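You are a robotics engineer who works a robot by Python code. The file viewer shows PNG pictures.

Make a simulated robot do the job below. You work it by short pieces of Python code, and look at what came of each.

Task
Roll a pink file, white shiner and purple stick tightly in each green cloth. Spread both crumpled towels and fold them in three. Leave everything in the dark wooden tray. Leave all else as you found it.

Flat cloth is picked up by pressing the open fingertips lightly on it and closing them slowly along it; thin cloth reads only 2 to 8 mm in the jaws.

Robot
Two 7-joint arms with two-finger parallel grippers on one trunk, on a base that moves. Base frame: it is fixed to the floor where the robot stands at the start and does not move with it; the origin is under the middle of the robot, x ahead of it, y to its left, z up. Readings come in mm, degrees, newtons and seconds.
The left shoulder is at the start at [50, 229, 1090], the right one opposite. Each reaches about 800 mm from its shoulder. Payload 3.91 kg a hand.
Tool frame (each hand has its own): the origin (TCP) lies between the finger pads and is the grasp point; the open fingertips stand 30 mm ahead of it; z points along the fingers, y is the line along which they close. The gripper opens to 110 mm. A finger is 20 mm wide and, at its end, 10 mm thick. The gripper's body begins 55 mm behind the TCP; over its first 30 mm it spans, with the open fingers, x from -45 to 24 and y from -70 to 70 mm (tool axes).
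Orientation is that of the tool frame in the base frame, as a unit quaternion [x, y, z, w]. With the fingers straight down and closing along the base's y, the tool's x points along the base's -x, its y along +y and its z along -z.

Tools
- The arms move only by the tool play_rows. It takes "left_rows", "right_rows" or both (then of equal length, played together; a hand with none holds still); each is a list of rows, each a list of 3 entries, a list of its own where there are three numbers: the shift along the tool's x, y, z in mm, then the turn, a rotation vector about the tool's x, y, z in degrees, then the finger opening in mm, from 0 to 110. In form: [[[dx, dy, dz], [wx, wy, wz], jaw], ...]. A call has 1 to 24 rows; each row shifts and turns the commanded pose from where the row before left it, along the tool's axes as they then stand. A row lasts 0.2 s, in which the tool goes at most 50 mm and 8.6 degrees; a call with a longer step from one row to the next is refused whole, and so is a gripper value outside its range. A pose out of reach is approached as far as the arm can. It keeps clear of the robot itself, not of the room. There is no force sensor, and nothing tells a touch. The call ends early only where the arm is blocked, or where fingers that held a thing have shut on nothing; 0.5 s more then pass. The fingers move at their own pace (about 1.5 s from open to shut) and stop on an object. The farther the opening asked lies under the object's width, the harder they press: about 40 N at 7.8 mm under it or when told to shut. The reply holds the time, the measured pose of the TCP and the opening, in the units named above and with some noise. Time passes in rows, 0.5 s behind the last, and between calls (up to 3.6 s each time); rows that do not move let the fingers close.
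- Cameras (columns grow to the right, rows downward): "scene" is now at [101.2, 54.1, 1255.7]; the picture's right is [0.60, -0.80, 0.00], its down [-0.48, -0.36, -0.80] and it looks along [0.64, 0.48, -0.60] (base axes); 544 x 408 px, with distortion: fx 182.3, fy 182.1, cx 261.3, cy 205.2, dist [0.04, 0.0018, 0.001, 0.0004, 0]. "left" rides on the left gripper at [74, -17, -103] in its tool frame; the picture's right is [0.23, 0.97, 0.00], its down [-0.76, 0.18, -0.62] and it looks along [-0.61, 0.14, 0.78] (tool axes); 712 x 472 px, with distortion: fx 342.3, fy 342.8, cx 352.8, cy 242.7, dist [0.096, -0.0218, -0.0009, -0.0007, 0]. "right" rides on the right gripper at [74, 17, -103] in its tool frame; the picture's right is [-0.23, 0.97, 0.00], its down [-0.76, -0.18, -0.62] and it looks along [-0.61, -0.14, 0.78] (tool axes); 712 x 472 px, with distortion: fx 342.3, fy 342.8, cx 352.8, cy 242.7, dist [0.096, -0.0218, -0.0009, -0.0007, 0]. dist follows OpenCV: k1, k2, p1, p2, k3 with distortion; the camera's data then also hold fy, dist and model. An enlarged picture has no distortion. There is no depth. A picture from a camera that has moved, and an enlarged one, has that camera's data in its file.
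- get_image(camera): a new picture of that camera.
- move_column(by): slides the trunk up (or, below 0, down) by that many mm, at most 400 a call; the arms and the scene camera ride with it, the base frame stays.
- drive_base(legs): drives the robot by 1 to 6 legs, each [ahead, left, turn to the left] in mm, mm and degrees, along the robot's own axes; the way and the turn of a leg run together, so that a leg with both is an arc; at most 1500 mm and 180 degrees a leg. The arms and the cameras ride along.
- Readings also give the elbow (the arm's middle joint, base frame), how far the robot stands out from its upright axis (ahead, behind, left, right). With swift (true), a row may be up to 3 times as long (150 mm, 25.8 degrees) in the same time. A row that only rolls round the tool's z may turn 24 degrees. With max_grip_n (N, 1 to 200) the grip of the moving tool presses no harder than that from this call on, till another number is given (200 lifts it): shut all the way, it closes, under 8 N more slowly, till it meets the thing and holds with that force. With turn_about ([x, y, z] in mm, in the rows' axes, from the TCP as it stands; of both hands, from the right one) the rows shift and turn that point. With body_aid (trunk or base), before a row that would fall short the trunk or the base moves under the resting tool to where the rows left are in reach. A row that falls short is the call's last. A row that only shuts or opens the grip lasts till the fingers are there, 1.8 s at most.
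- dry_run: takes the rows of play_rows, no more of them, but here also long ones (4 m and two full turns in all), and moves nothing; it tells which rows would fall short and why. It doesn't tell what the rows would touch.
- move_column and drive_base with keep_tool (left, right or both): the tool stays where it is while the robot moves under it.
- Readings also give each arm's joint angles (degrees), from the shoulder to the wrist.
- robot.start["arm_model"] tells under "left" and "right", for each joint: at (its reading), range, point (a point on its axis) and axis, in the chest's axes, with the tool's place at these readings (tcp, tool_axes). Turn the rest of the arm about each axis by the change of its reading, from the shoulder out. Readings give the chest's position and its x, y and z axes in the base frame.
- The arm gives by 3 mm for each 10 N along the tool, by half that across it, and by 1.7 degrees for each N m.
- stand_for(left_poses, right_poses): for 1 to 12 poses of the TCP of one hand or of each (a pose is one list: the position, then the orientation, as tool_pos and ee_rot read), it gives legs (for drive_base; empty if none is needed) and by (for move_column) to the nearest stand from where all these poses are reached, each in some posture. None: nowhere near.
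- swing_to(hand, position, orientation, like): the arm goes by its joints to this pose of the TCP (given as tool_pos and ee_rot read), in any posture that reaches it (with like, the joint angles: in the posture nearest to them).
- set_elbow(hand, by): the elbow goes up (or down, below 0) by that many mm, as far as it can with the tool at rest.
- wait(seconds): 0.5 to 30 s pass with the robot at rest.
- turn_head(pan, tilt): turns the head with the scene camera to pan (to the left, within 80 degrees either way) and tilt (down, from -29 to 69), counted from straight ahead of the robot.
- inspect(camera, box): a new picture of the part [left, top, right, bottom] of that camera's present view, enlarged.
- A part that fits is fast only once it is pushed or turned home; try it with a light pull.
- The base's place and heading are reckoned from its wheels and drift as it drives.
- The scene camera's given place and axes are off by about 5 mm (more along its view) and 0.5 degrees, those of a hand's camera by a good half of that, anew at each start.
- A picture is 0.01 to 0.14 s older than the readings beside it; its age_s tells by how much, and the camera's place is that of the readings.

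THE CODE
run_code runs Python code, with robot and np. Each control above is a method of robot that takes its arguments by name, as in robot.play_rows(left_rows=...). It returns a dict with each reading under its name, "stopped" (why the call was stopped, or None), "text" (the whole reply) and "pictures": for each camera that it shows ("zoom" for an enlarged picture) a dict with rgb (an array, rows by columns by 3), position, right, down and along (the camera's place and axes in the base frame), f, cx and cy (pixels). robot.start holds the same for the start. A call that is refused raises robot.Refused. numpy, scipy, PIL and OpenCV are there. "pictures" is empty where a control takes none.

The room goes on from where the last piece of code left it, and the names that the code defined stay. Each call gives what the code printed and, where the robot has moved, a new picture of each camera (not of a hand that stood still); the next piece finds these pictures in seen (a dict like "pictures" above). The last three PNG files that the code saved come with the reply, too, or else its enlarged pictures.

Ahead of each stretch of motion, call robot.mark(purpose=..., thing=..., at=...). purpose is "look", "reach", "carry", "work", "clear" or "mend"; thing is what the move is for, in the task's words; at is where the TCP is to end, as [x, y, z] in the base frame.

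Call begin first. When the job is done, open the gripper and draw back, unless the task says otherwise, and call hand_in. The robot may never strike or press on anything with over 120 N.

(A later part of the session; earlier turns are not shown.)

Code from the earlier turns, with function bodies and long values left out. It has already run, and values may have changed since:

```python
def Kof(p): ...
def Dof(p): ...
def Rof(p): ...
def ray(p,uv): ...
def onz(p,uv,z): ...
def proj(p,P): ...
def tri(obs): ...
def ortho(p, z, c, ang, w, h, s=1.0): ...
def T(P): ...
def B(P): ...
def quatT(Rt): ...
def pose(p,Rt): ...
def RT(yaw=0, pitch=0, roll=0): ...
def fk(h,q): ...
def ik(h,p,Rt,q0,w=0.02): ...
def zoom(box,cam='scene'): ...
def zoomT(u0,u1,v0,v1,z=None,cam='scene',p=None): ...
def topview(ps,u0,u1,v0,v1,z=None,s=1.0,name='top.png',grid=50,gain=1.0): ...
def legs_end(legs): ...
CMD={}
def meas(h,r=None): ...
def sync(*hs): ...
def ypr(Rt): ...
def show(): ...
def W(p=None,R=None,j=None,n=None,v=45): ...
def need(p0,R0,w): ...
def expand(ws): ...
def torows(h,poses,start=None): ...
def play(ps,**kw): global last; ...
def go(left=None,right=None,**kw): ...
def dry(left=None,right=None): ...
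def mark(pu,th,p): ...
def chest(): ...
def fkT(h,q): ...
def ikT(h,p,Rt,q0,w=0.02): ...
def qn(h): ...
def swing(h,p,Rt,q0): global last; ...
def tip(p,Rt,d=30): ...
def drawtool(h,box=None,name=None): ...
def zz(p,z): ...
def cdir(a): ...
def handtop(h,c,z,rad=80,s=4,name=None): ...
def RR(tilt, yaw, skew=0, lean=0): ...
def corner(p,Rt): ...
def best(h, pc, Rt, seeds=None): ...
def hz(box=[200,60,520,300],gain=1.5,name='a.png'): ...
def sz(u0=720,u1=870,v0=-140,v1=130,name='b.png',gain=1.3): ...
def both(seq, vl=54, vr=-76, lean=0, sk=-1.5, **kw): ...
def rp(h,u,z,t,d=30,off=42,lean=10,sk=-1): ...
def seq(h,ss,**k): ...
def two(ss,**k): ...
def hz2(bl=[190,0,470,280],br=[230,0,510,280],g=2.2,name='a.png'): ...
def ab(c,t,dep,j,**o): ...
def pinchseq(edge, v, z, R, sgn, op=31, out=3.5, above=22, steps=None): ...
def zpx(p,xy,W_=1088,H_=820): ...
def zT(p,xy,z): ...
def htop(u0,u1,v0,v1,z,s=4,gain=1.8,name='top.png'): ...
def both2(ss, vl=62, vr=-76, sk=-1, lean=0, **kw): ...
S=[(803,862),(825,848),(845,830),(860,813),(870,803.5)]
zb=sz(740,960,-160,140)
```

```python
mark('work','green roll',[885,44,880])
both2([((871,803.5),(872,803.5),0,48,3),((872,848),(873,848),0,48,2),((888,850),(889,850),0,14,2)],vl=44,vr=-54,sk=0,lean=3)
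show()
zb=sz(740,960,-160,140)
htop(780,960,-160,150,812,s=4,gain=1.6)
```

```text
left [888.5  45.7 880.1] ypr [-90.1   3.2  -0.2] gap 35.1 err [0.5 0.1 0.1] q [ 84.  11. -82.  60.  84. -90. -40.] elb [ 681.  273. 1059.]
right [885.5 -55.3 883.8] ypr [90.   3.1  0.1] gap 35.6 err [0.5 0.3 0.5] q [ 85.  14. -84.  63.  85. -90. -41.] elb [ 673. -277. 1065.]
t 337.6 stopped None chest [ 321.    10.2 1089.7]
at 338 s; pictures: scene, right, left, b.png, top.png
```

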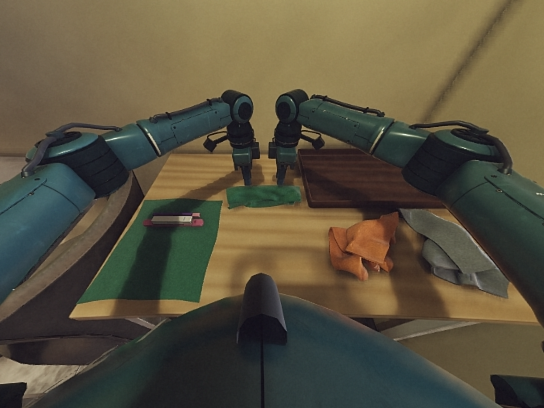

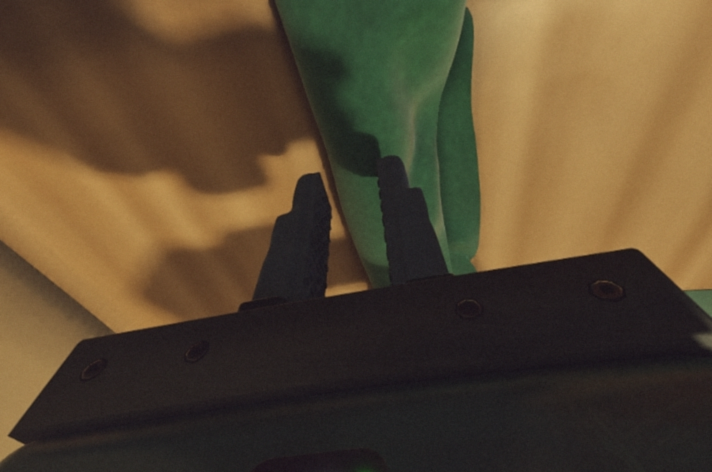

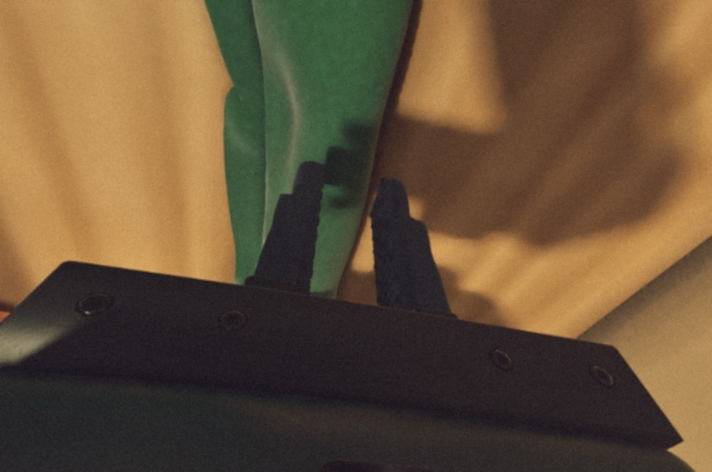

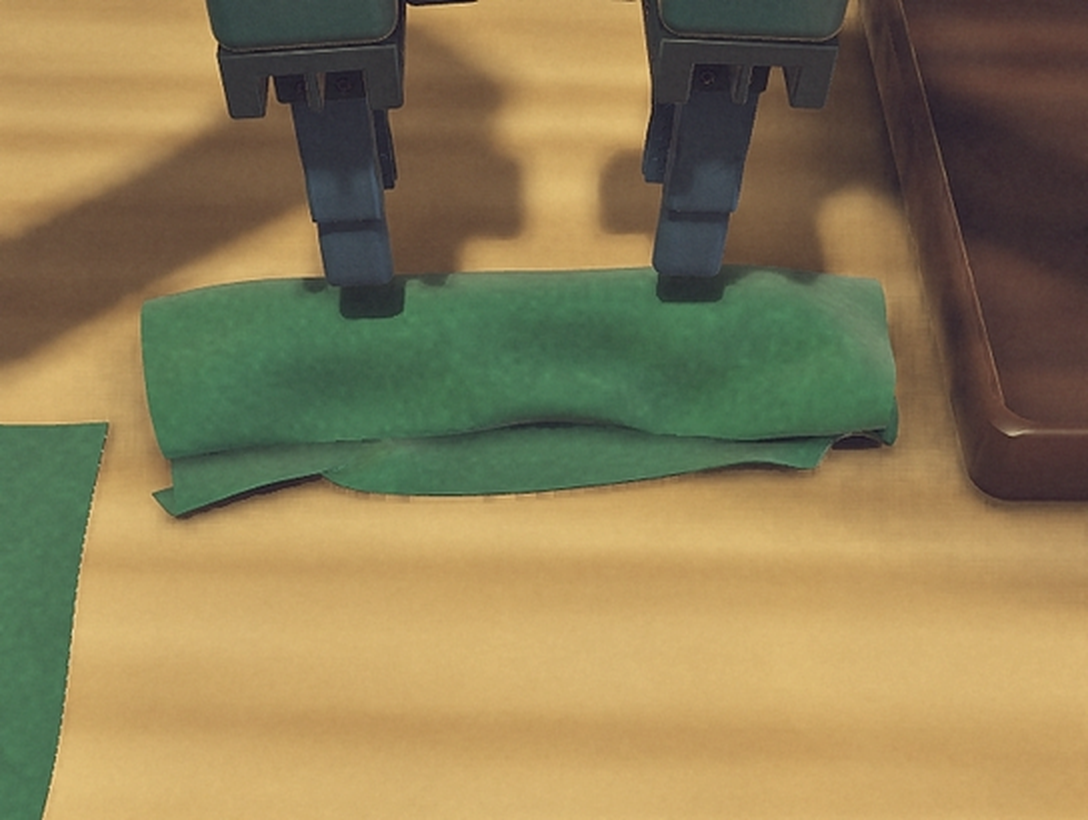

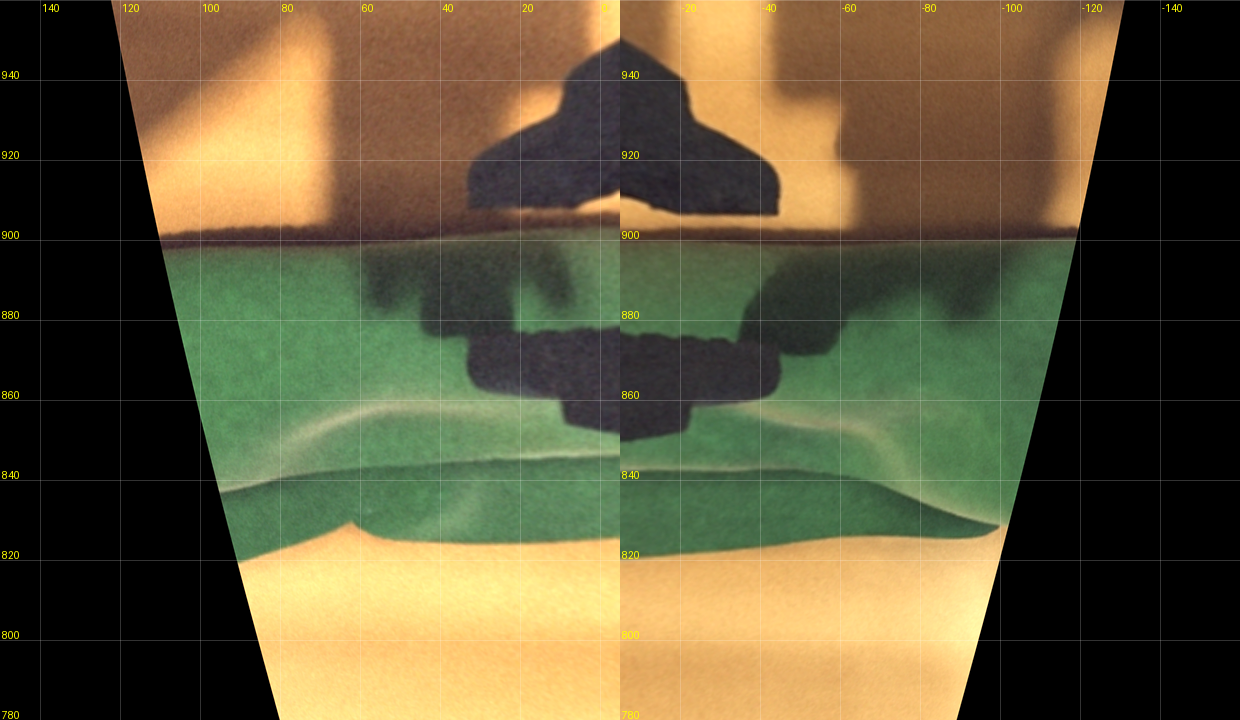

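```python
def pinpush(uL,uR,steps,vl=50,vr=-56,zl=798.4,zr=801.9,sk=0):
    # near fingertip centre fixed at (uL | uR in own frames); steps: (dz, tilt, gap, n)
    l=[];r_=[]
    for dz,t,g,n in steps:
        c,s=np.cos(np.radians(t)),np.sin(np.radians(t));h=g/2+5
        A=RR(t,-90,sk);Bq=RR(t,90,sk)
        l.append(W(tip([uL+h*c,vl,zl+dz+h*s+3*s],A),A,g,n=n));r_.append(W(tip([uR+h*c,vr,zr+dz+h*s+3*s],Bq),Bq,g,n=n))
    return l,r_
mark('work','green roll',[830,50,830])
l,r=pinpush(824.5,826,[(48,8,0,2),(12,8,0,2),(0,8,0,2)])
go(l,r,max_grip_n=20);show()
zb=sz(740,960,-160,140,name='c.png')
l,r=pinpush(824.5,826,[(0,7,12,2),(0,6,18,1),(0,5,24,1),(0,5,30,1)])
go(l,r);show()
zb=sz(740,960,-160,140)
htop(780,960,-160,150,812,s=4,gain=1.6)
```

```text
left [825.8  49.8 830.4] ypr [-90.    0.2   8. ] gap 0.0 err [ 0.6 -0.2  1.2] q [ 79.  20. -88.  87.  72. -84. -22.] elb [ 669.  320. 1035.]
right [827.3 -55.3 833.7] ypr [90.   0.2 -8. ] gap 0.0 err [0.5 0.7 1. ] q [ 80.  22. -88.  88.  73. -84. -24.] elb [ 657. -320. 1039.]
t 340.1 stopped None chest [ 320.7   10.6 1090.7]
left [842.5  49.4 831.2] ypr [-90.1   0.    4.9] gap 29.4 err [ 0.7 -0.6  0.9] q [ 79.  17. -87.  79.  76. -86. -27.] elb [ 671.  306. 1036.]
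right [842.9 -55.9 834.2] ypr [90.   0.2 -5.1] gap 29.9 err [-0.4  0.1  0.4] q [ 80.  20. -88.  81.  76. -85. -29.] elb [ 661. -307. 1039.]
t 341.5 stopped None chest [ 320.7   10.4 1090.6]
at 341 s; pictures: scene, right, left, c.png, b.png, top.png
```

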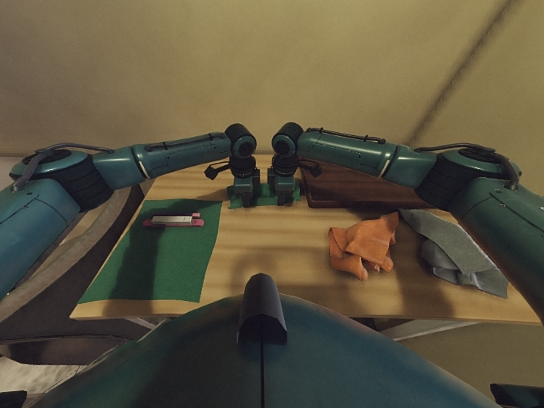

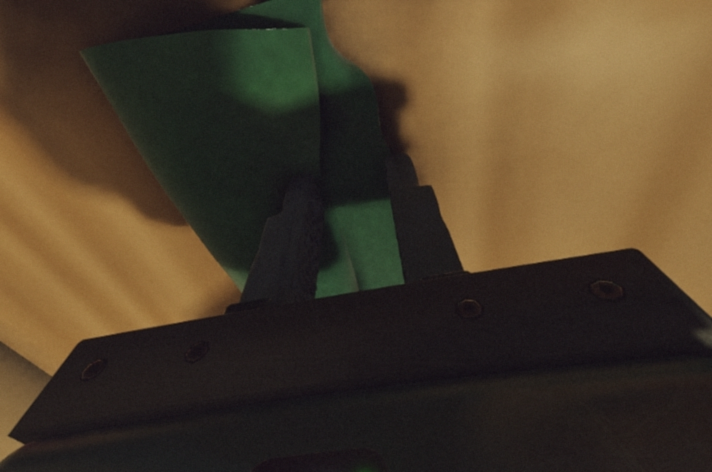

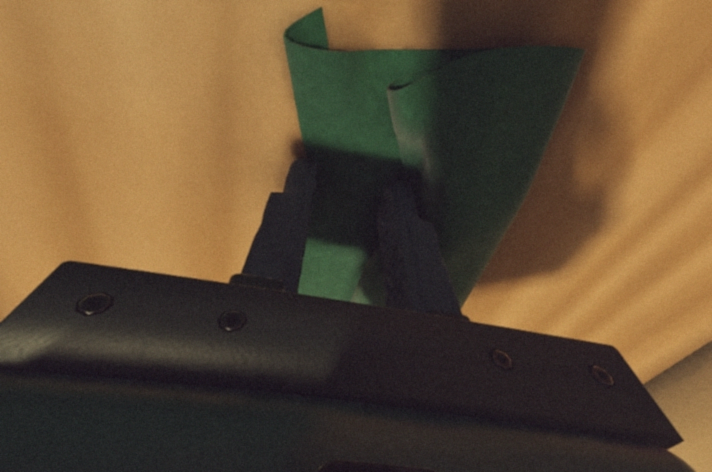

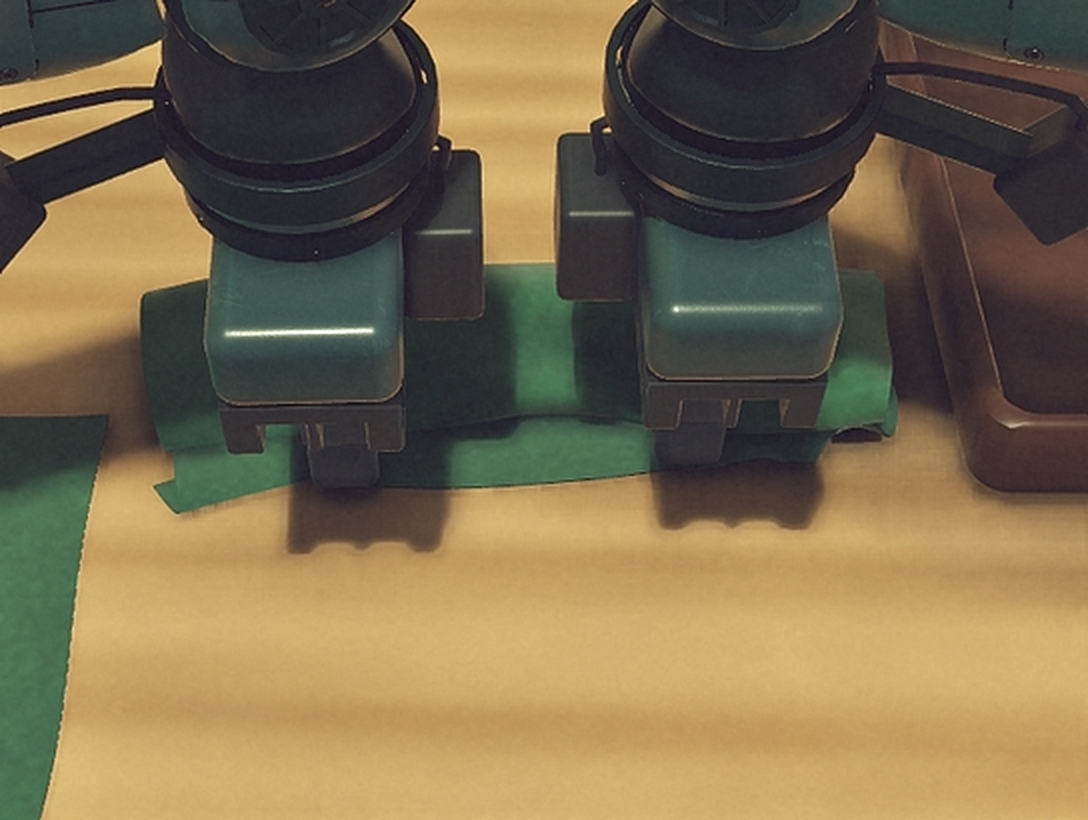

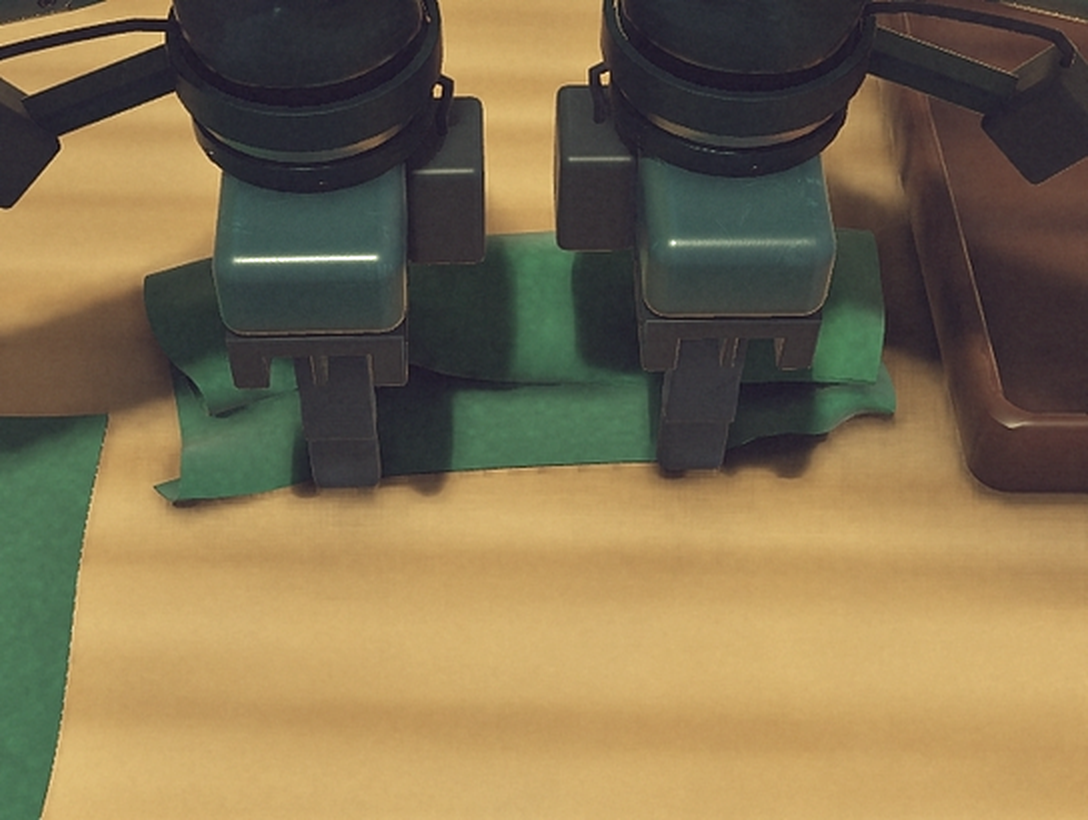

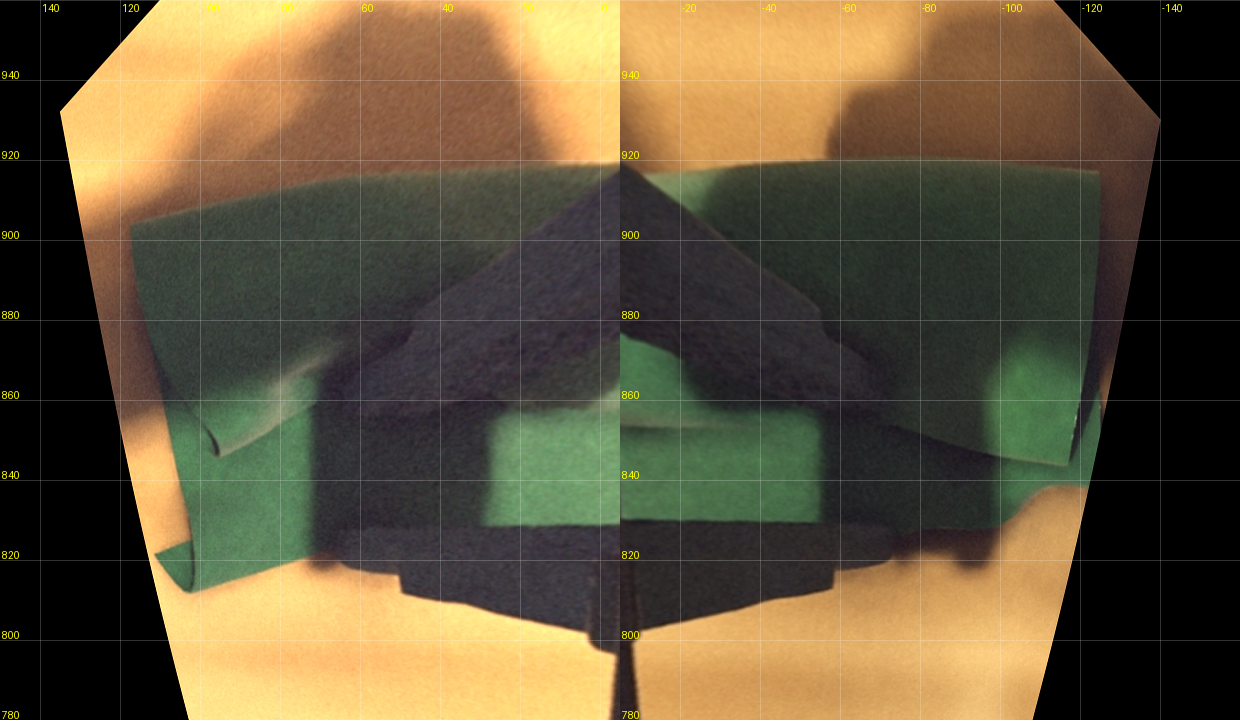

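```python
mark('work','green roll',[900,50,875])
both2([((840,815),(844,815),4,28,1),((845,842),(849,842),2,20,1),((900,846),(904,846),0,14,2)],vl=46,vr=-54,sk=0,lean=0)
show()
zb=sz(760,980,-160,140)
htop(780,960,-160,150,810,s=4,gain=1.6)
for xy in [(540,y) for y in (200,250,300,350,400)]: print(xy,[zT(zb,xy,z) for z in (805,820,830)])
```

```text
left [901.   46.1 875.8] ypr [-89.9  -0.1  -0.1] gap 13.5 err [ 1.   0.1 -0.2] q [ 85.   7. -84.  54.  83. -91. -43.] elb [ 682.  252. 1064.]
right [899.4 -53.1 879.6] ypr [90.   0.1  0.1] gap 14.8 err [-0.6  0.9  0.3] q [ 86.  10. -85.  56.  84. -91. -44.] elb [ 677. -254. 1068.]
t 342.8 stopped None chest [ 320.8   10.5 1090.5]
(540, 200) [array([976.2, -13.7, 805. ]), array([957.4, -12.9, 820. ]), array([944.8, -12.4, 830. ])]
(540, 250) [array([948.5, -12.9, 805. ]), array([930.7, -12.2, 820. ]), array([918.8, -11.7, 830. ])]
(540, 300) [array([922.3, -12.2, 805. ]), array([905.4, -11.5, 820. ]), array([894., -11., 830.])]
(540, 350) [array([897.4, -11.5, 805. ]), array([881.3, -10.8, 820. ]), array([870.6, -10.3, 830. ])]
(540, 400) [array([873.8, -10.8, 805. ]), array([858.5, -10.2, 820. ]), array([848.3,  -9.7, 830. ])]
at 343 s; pictures: scene, right, left, b.png, top.png
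```

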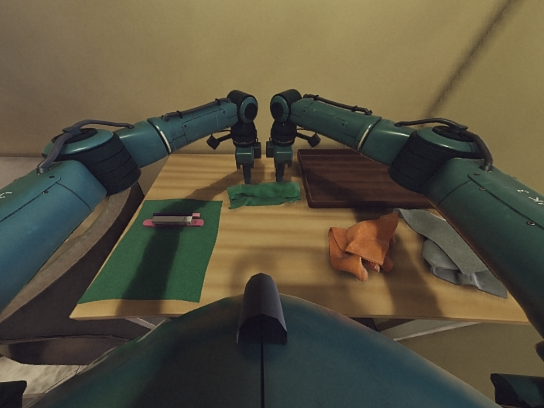

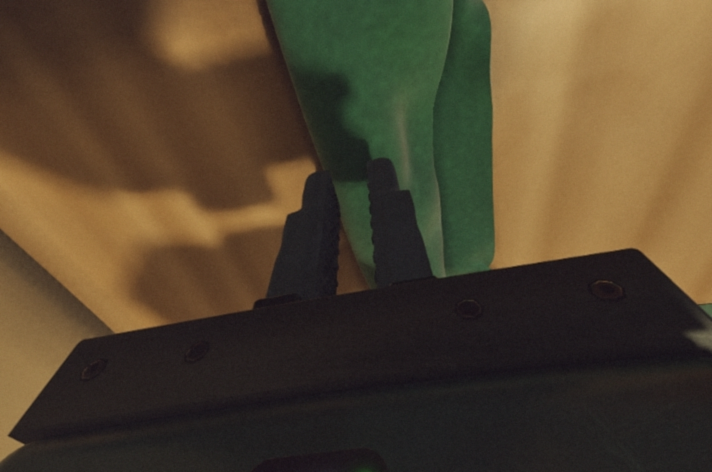

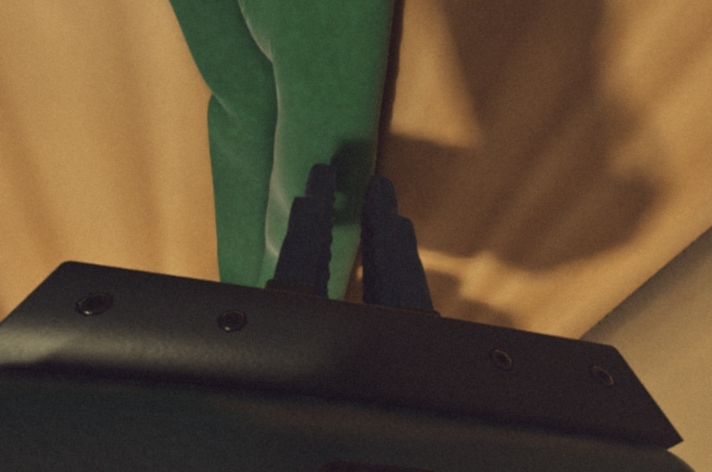

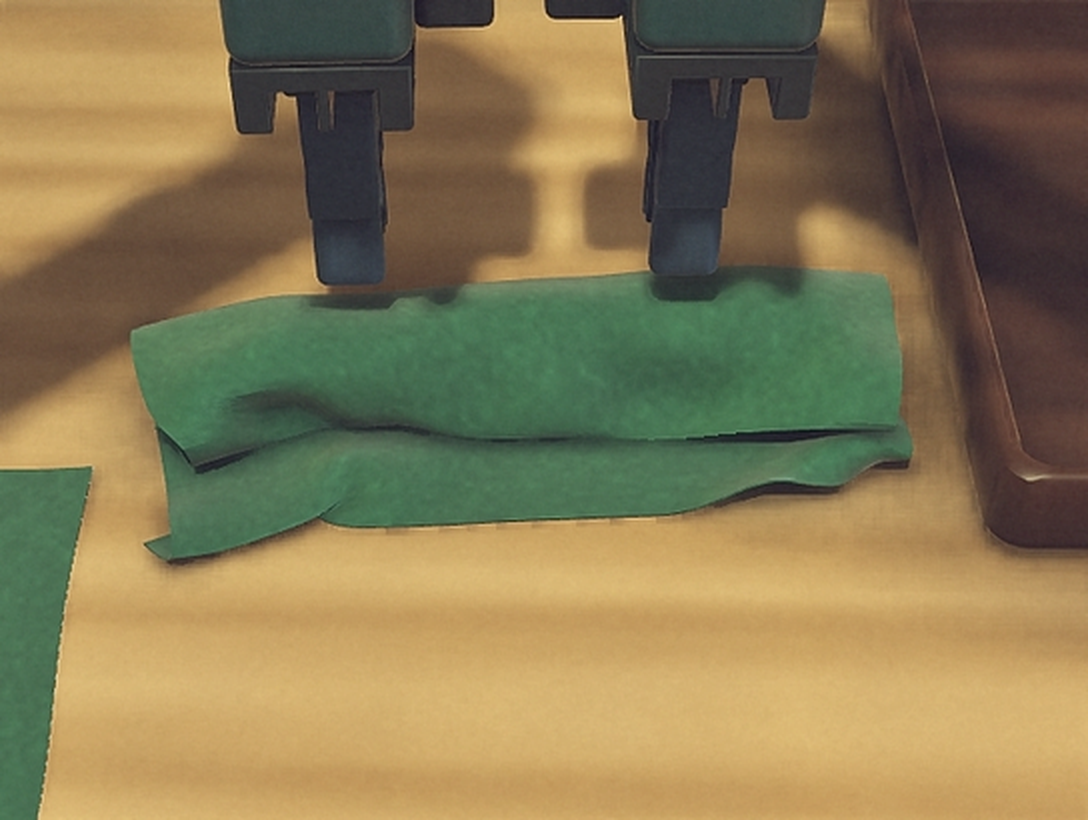

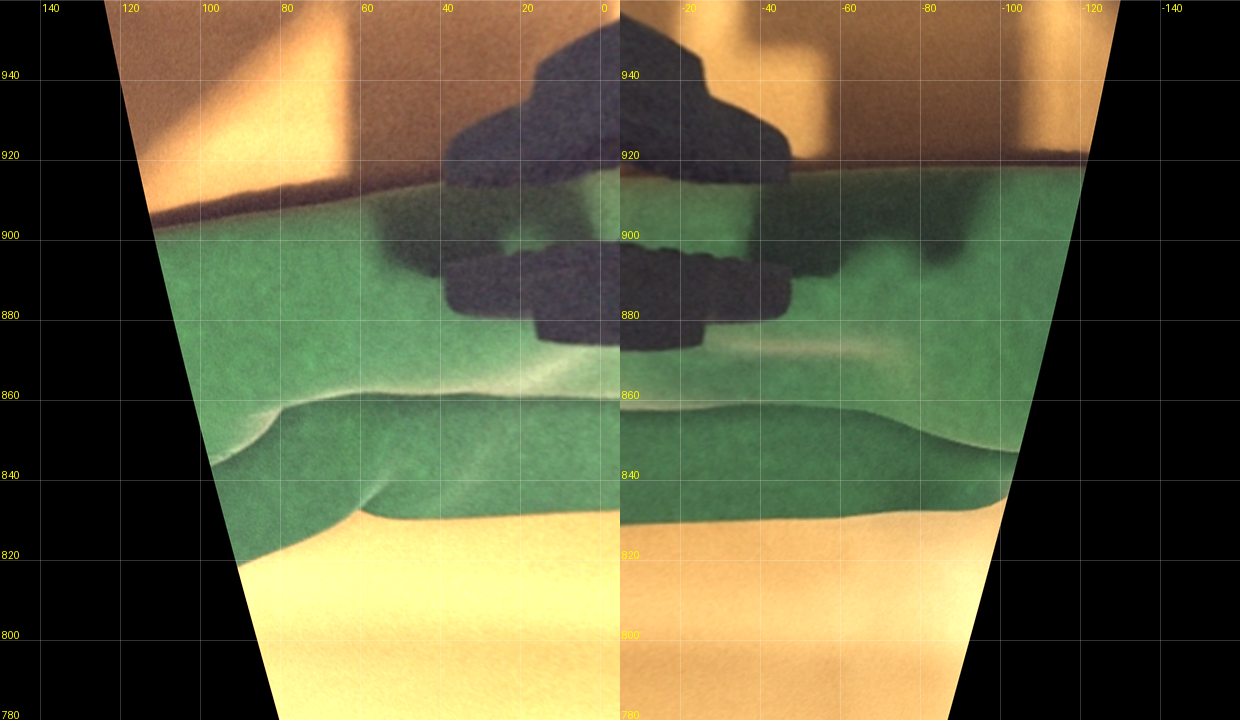

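```python
mark('work','green roll',[865,46,856])
both2([((908,835),(913,835),0,18,1),((908,826),(913,826),0,18,2)],vl=42,vr=-56,sk=0)
show()
both2([((895,826),(900,826),0,18,2),((880,826),(884,826),0,18,2),((865,826),(868,826),0,18,2)],vl=42,vr=-56,sk=0)
show()
zb=sz(760,980,-160,140)
htop(780,960,-160,150,810,s=4,gain=1.6)
```

```text
left [909.4  41.9 855.9] ypr [-89.9  -0.3  -0. ] gap 18.5 err [ 1.4 -0.1 -0.1] q [ 83.   4. -85.  48.  82. -89. -45.] elb [ 682.  238. 1055.]
right [909.6 -55.1 859.8] ypr [90.   0.1  0.1] gap 17.9 err [0.6 0.9 0.5] q [ 84.   8. -86.  51.  83. -89. -47.] elb [ 676. -244. 1059.]
t 343.8 stopped None chest [ 321.    10.5 1090.5]
left [866.4  42.2 855.9] ypr [-89.9  -0.1   0.2] gap 18.5 err [ 1.4  0.2 -0.1] q [ 83.  12. -86.  66.  83. -89. -34.] elb [ 679.  278. 1052.]
right [864.7 -55.9 859.5] ypr [90.   0.1  0.1] gap 17.9 err [0.7 0.1 0.2] q [ 83.  15. -85.  69.  82. -90. -37.] elb [ 670. -285. 1052.]
t 345.5 stopped None chest [ 321.2   10.5 1089.1]
at 346 s; pictures: scene, right, left, b.png, top.png
```

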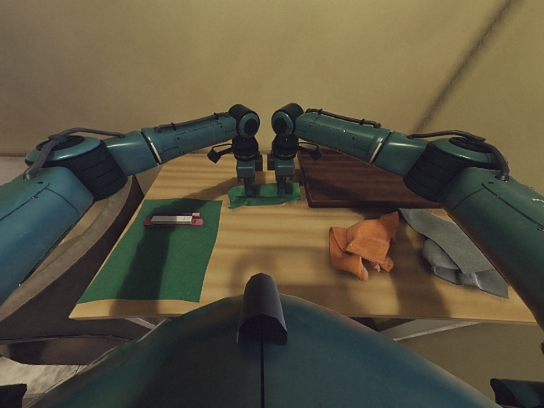

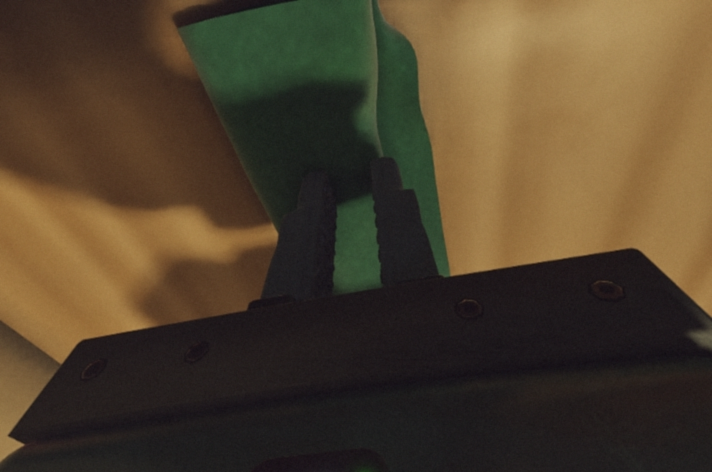

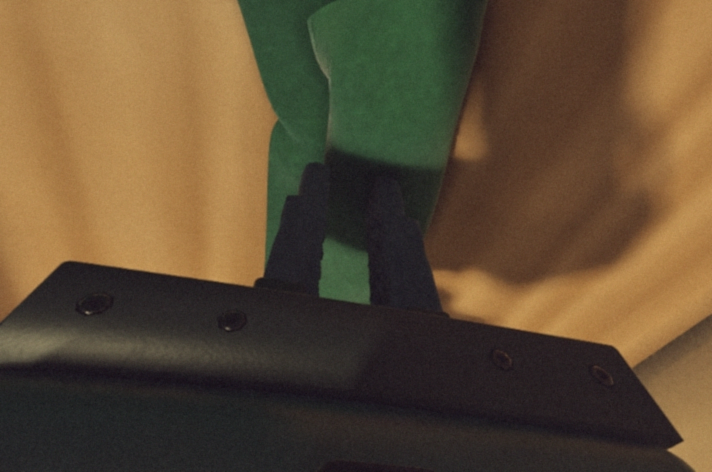

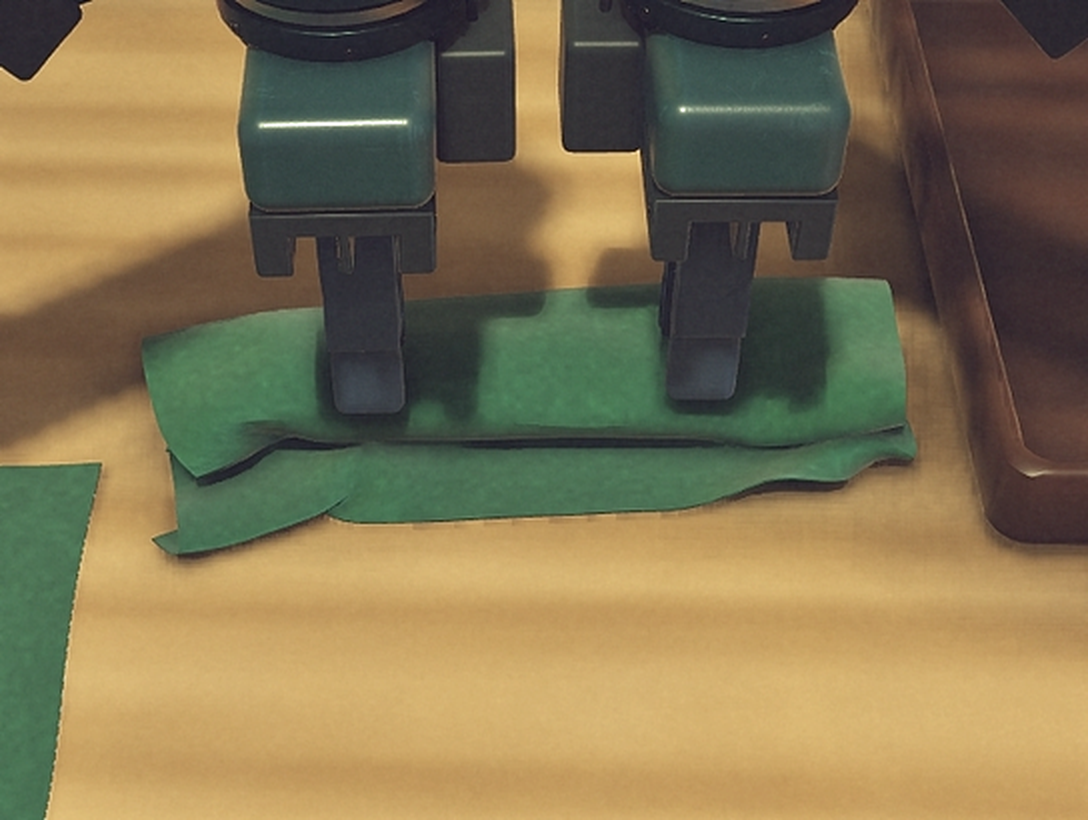

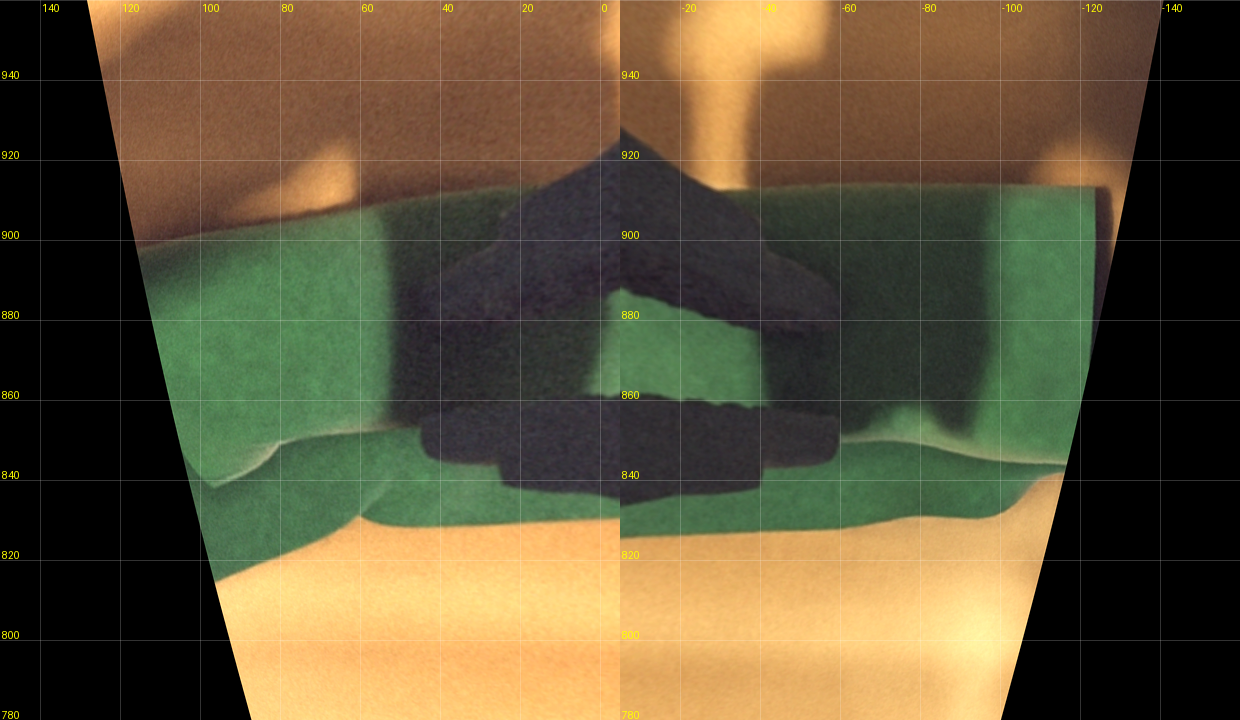

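```python
both2([((868,838),(871,838),0,18,1),((900,838),(905,838),0,18,1),((903,828),(908,828),0,18,1),((903,821.5),(908,821.5),0,18,2)],vl=36,vr=-58,sk=0,lean=2)
show()
zb=sz(760,980,-160,140)
```

```text
left [904.2  36.5 851.7] ypr [-89.9   1.8   0. ] gap 18.5 err [ 1.2 -0.5  0.2] q [ 82.   5. -85.  51.  83. -87. -44.] elb [ 681.  245. 1052.]
right [905.  -58.2 855.2] ypr [90.   2.   0.1] gap 17.9 err [1.  0.8 0.4] q [ 83.  10. -85.  55.  84. -87. -46.] elb [ 674. -257. 1054.]
t 346.9 stopped None chest [ 320.9   10.3 1090.8]
at 347 s; pictures: scene, right, left, b.png
```

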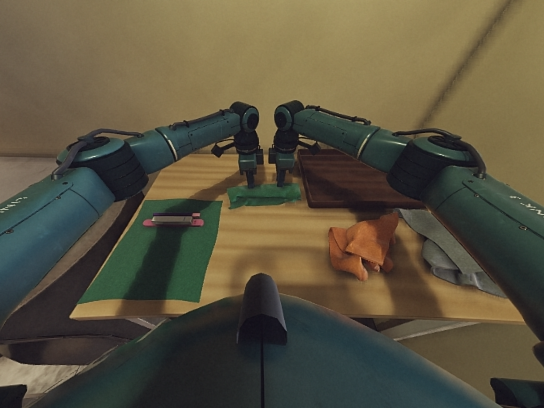

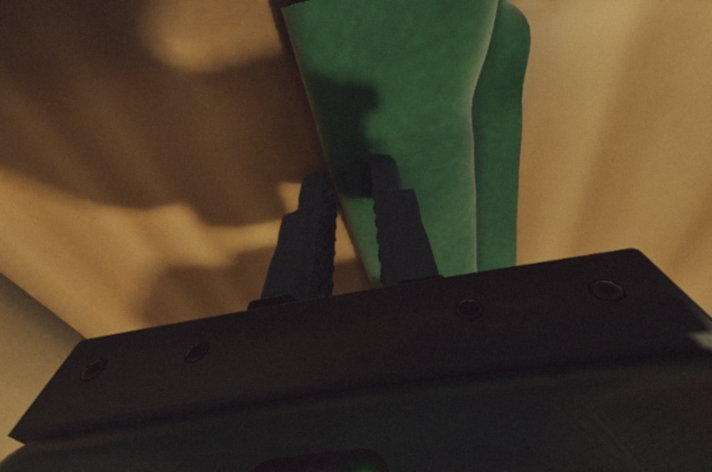

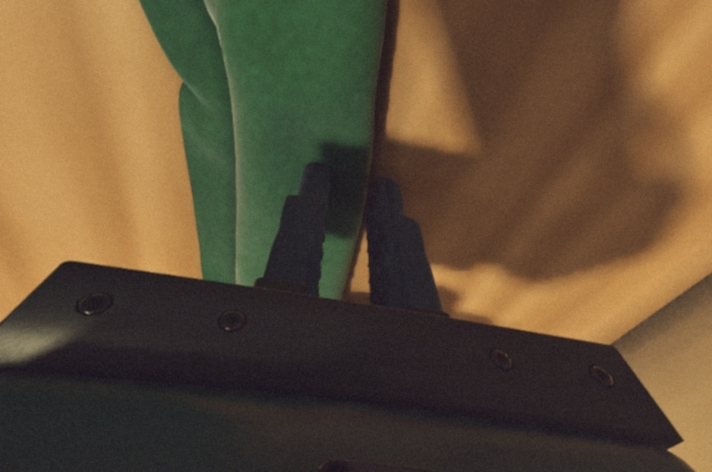

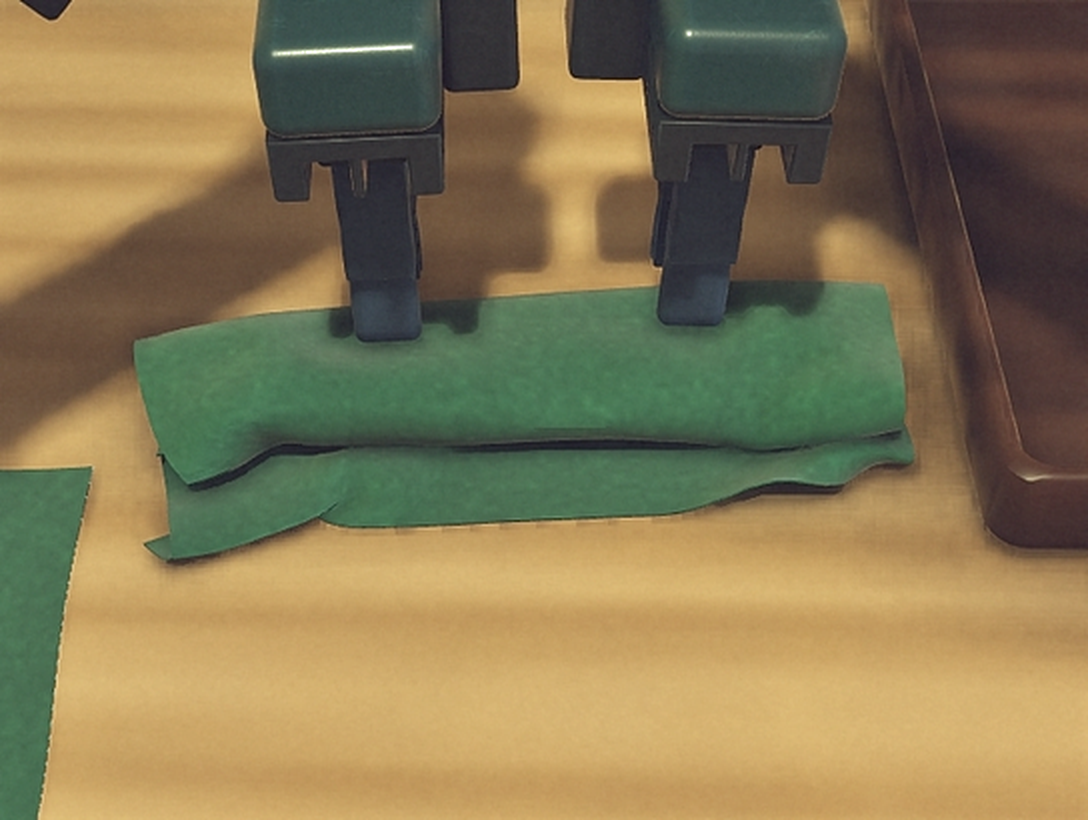

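```python
for z in (819,816.5,814):
    both2([((903,z),(908,z),0,18,1)],vl=36,vr=-58,sk=0,lean=2)
    el=meas('left')[0]-CMD['left'][0];er=meas('right')[0]-CMD['right'][0];print(z,el,er)
    if el[2]>1.0 or er[2]>1.3: break
zb=sz(760,980,-160,140)
hz2([180,0,540,360],[180,0,540,360],1.8)
```

```text
819 [ 1.1 -0.4  0.6] [0.5 0.9 0.7]
816.5 [ 1.  -0.3  1.5] [0.7 0.9 1.1]
at 348 s; pictures: scene, right, left, b.png, a.png
```

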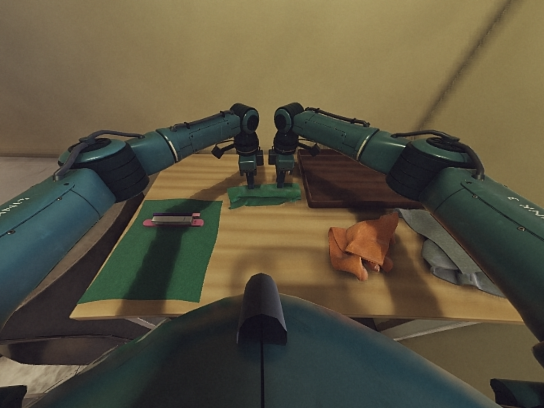

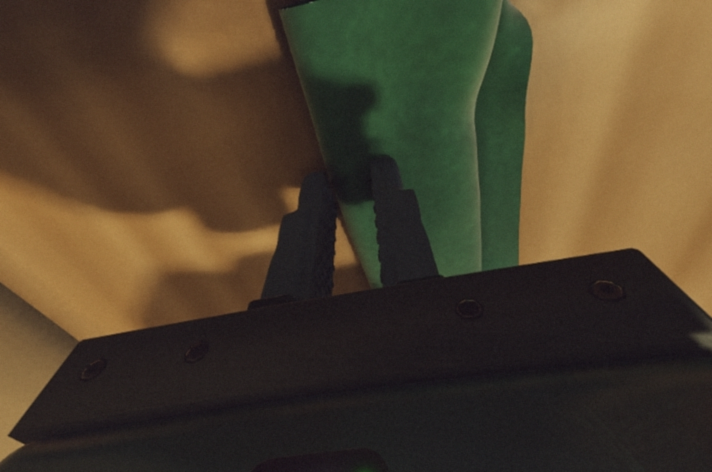

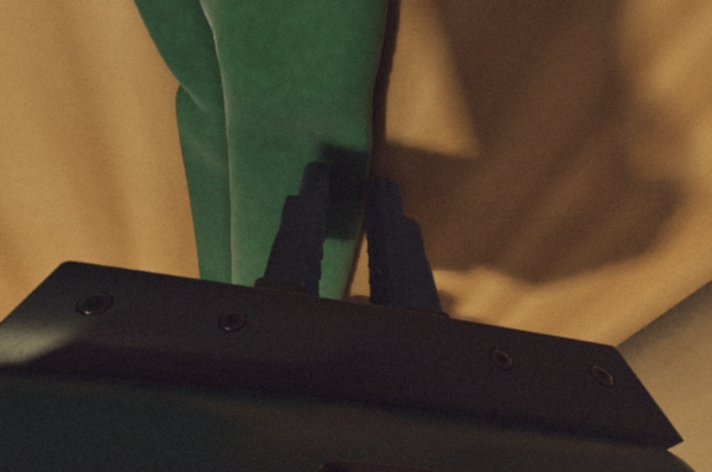

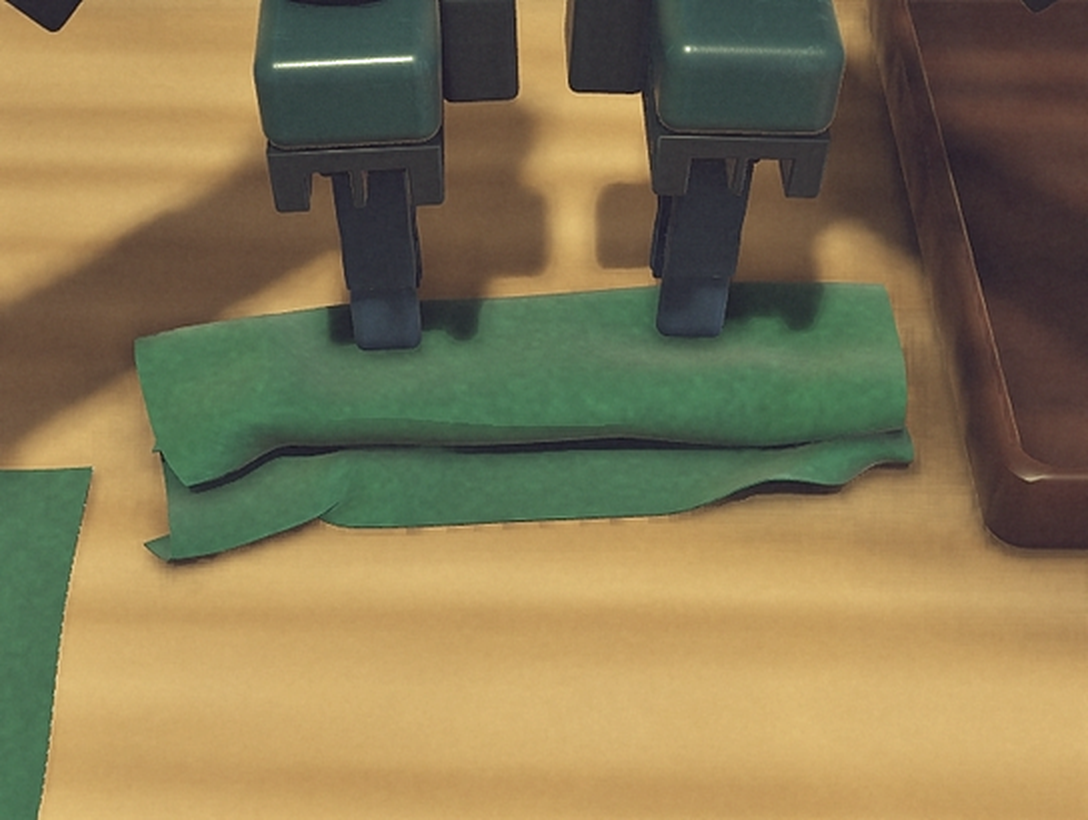

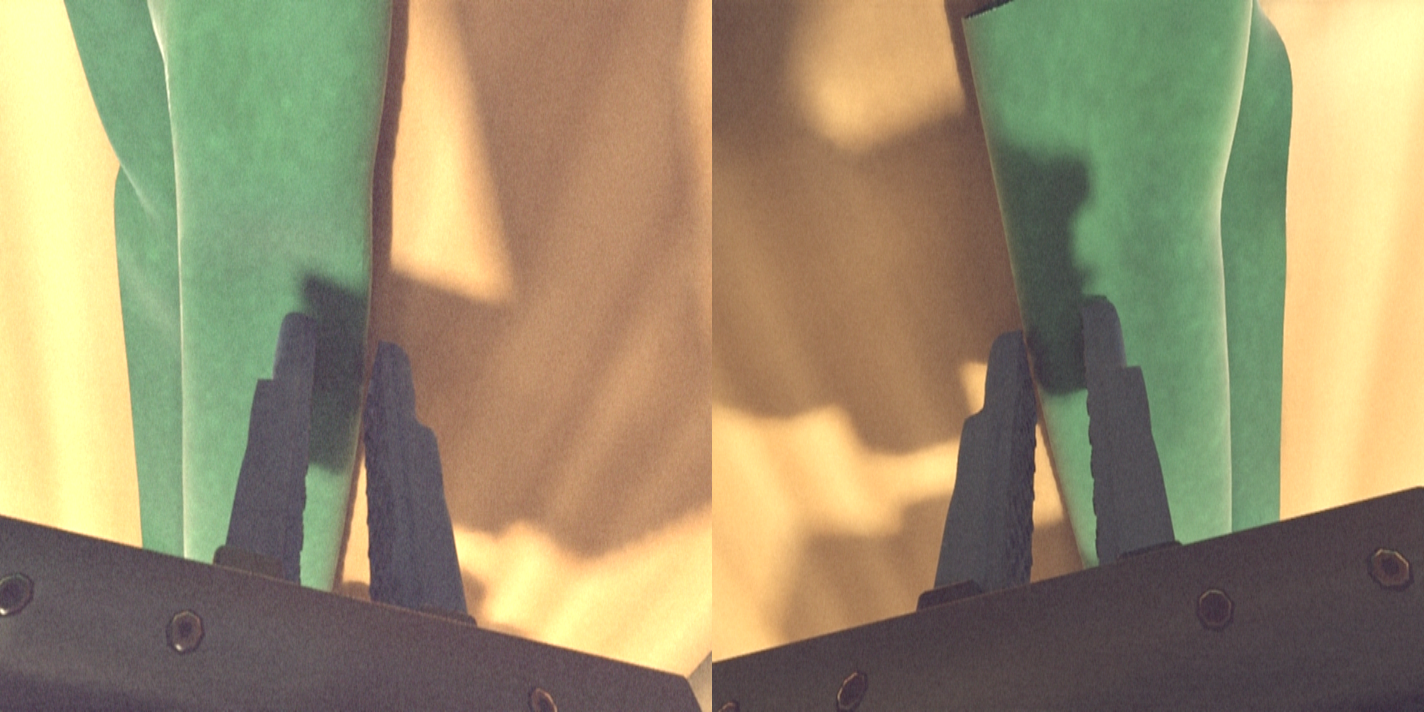

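```python
mark('work','green roll',[884,36,833])
both2([((903,834),(908,834),0,40,1),((881,836),(886,836),0,72,3),((881,803),(886,803),0,72,2)],vl=36,vr=-58,sk=1.5,lean=2)
both2([((883,803),(888,803),0,60,2)],vl=36,vr=-58,sk=1.5,lean=2)
both2([((886,803),(890,803),0,20,8)],vl=36,vr=-58,sk=1.5,lean=2,max_grip_n=5)
show()
zb=sz(760,980,-160,140)
hz2([180,0,540,360],[180,0,540,360],1.8)
```

```text
left [887.   36.9 833.4] ypr [-88.3   1.9   0.1] gap 30.2 err [ 1.  -0.1  0.4] q [ 80.   8. -85.  58.  80. -86. -38.] elb [ 679.  260. 1038.]
right [886.1 -58.3 836.9] ypr [91.8  2.   0.1] gap 29.4 err [0.1 0.7 0.6] q [ 80.  13. -85.  62.  82. -87. -44.] elb [ 671. -273. 1041.]
t 354.4 stopped None chest [ 320.7   10.3 1090.8]
at 355 s; pictures: scene, right, left, b.png, a.png
```

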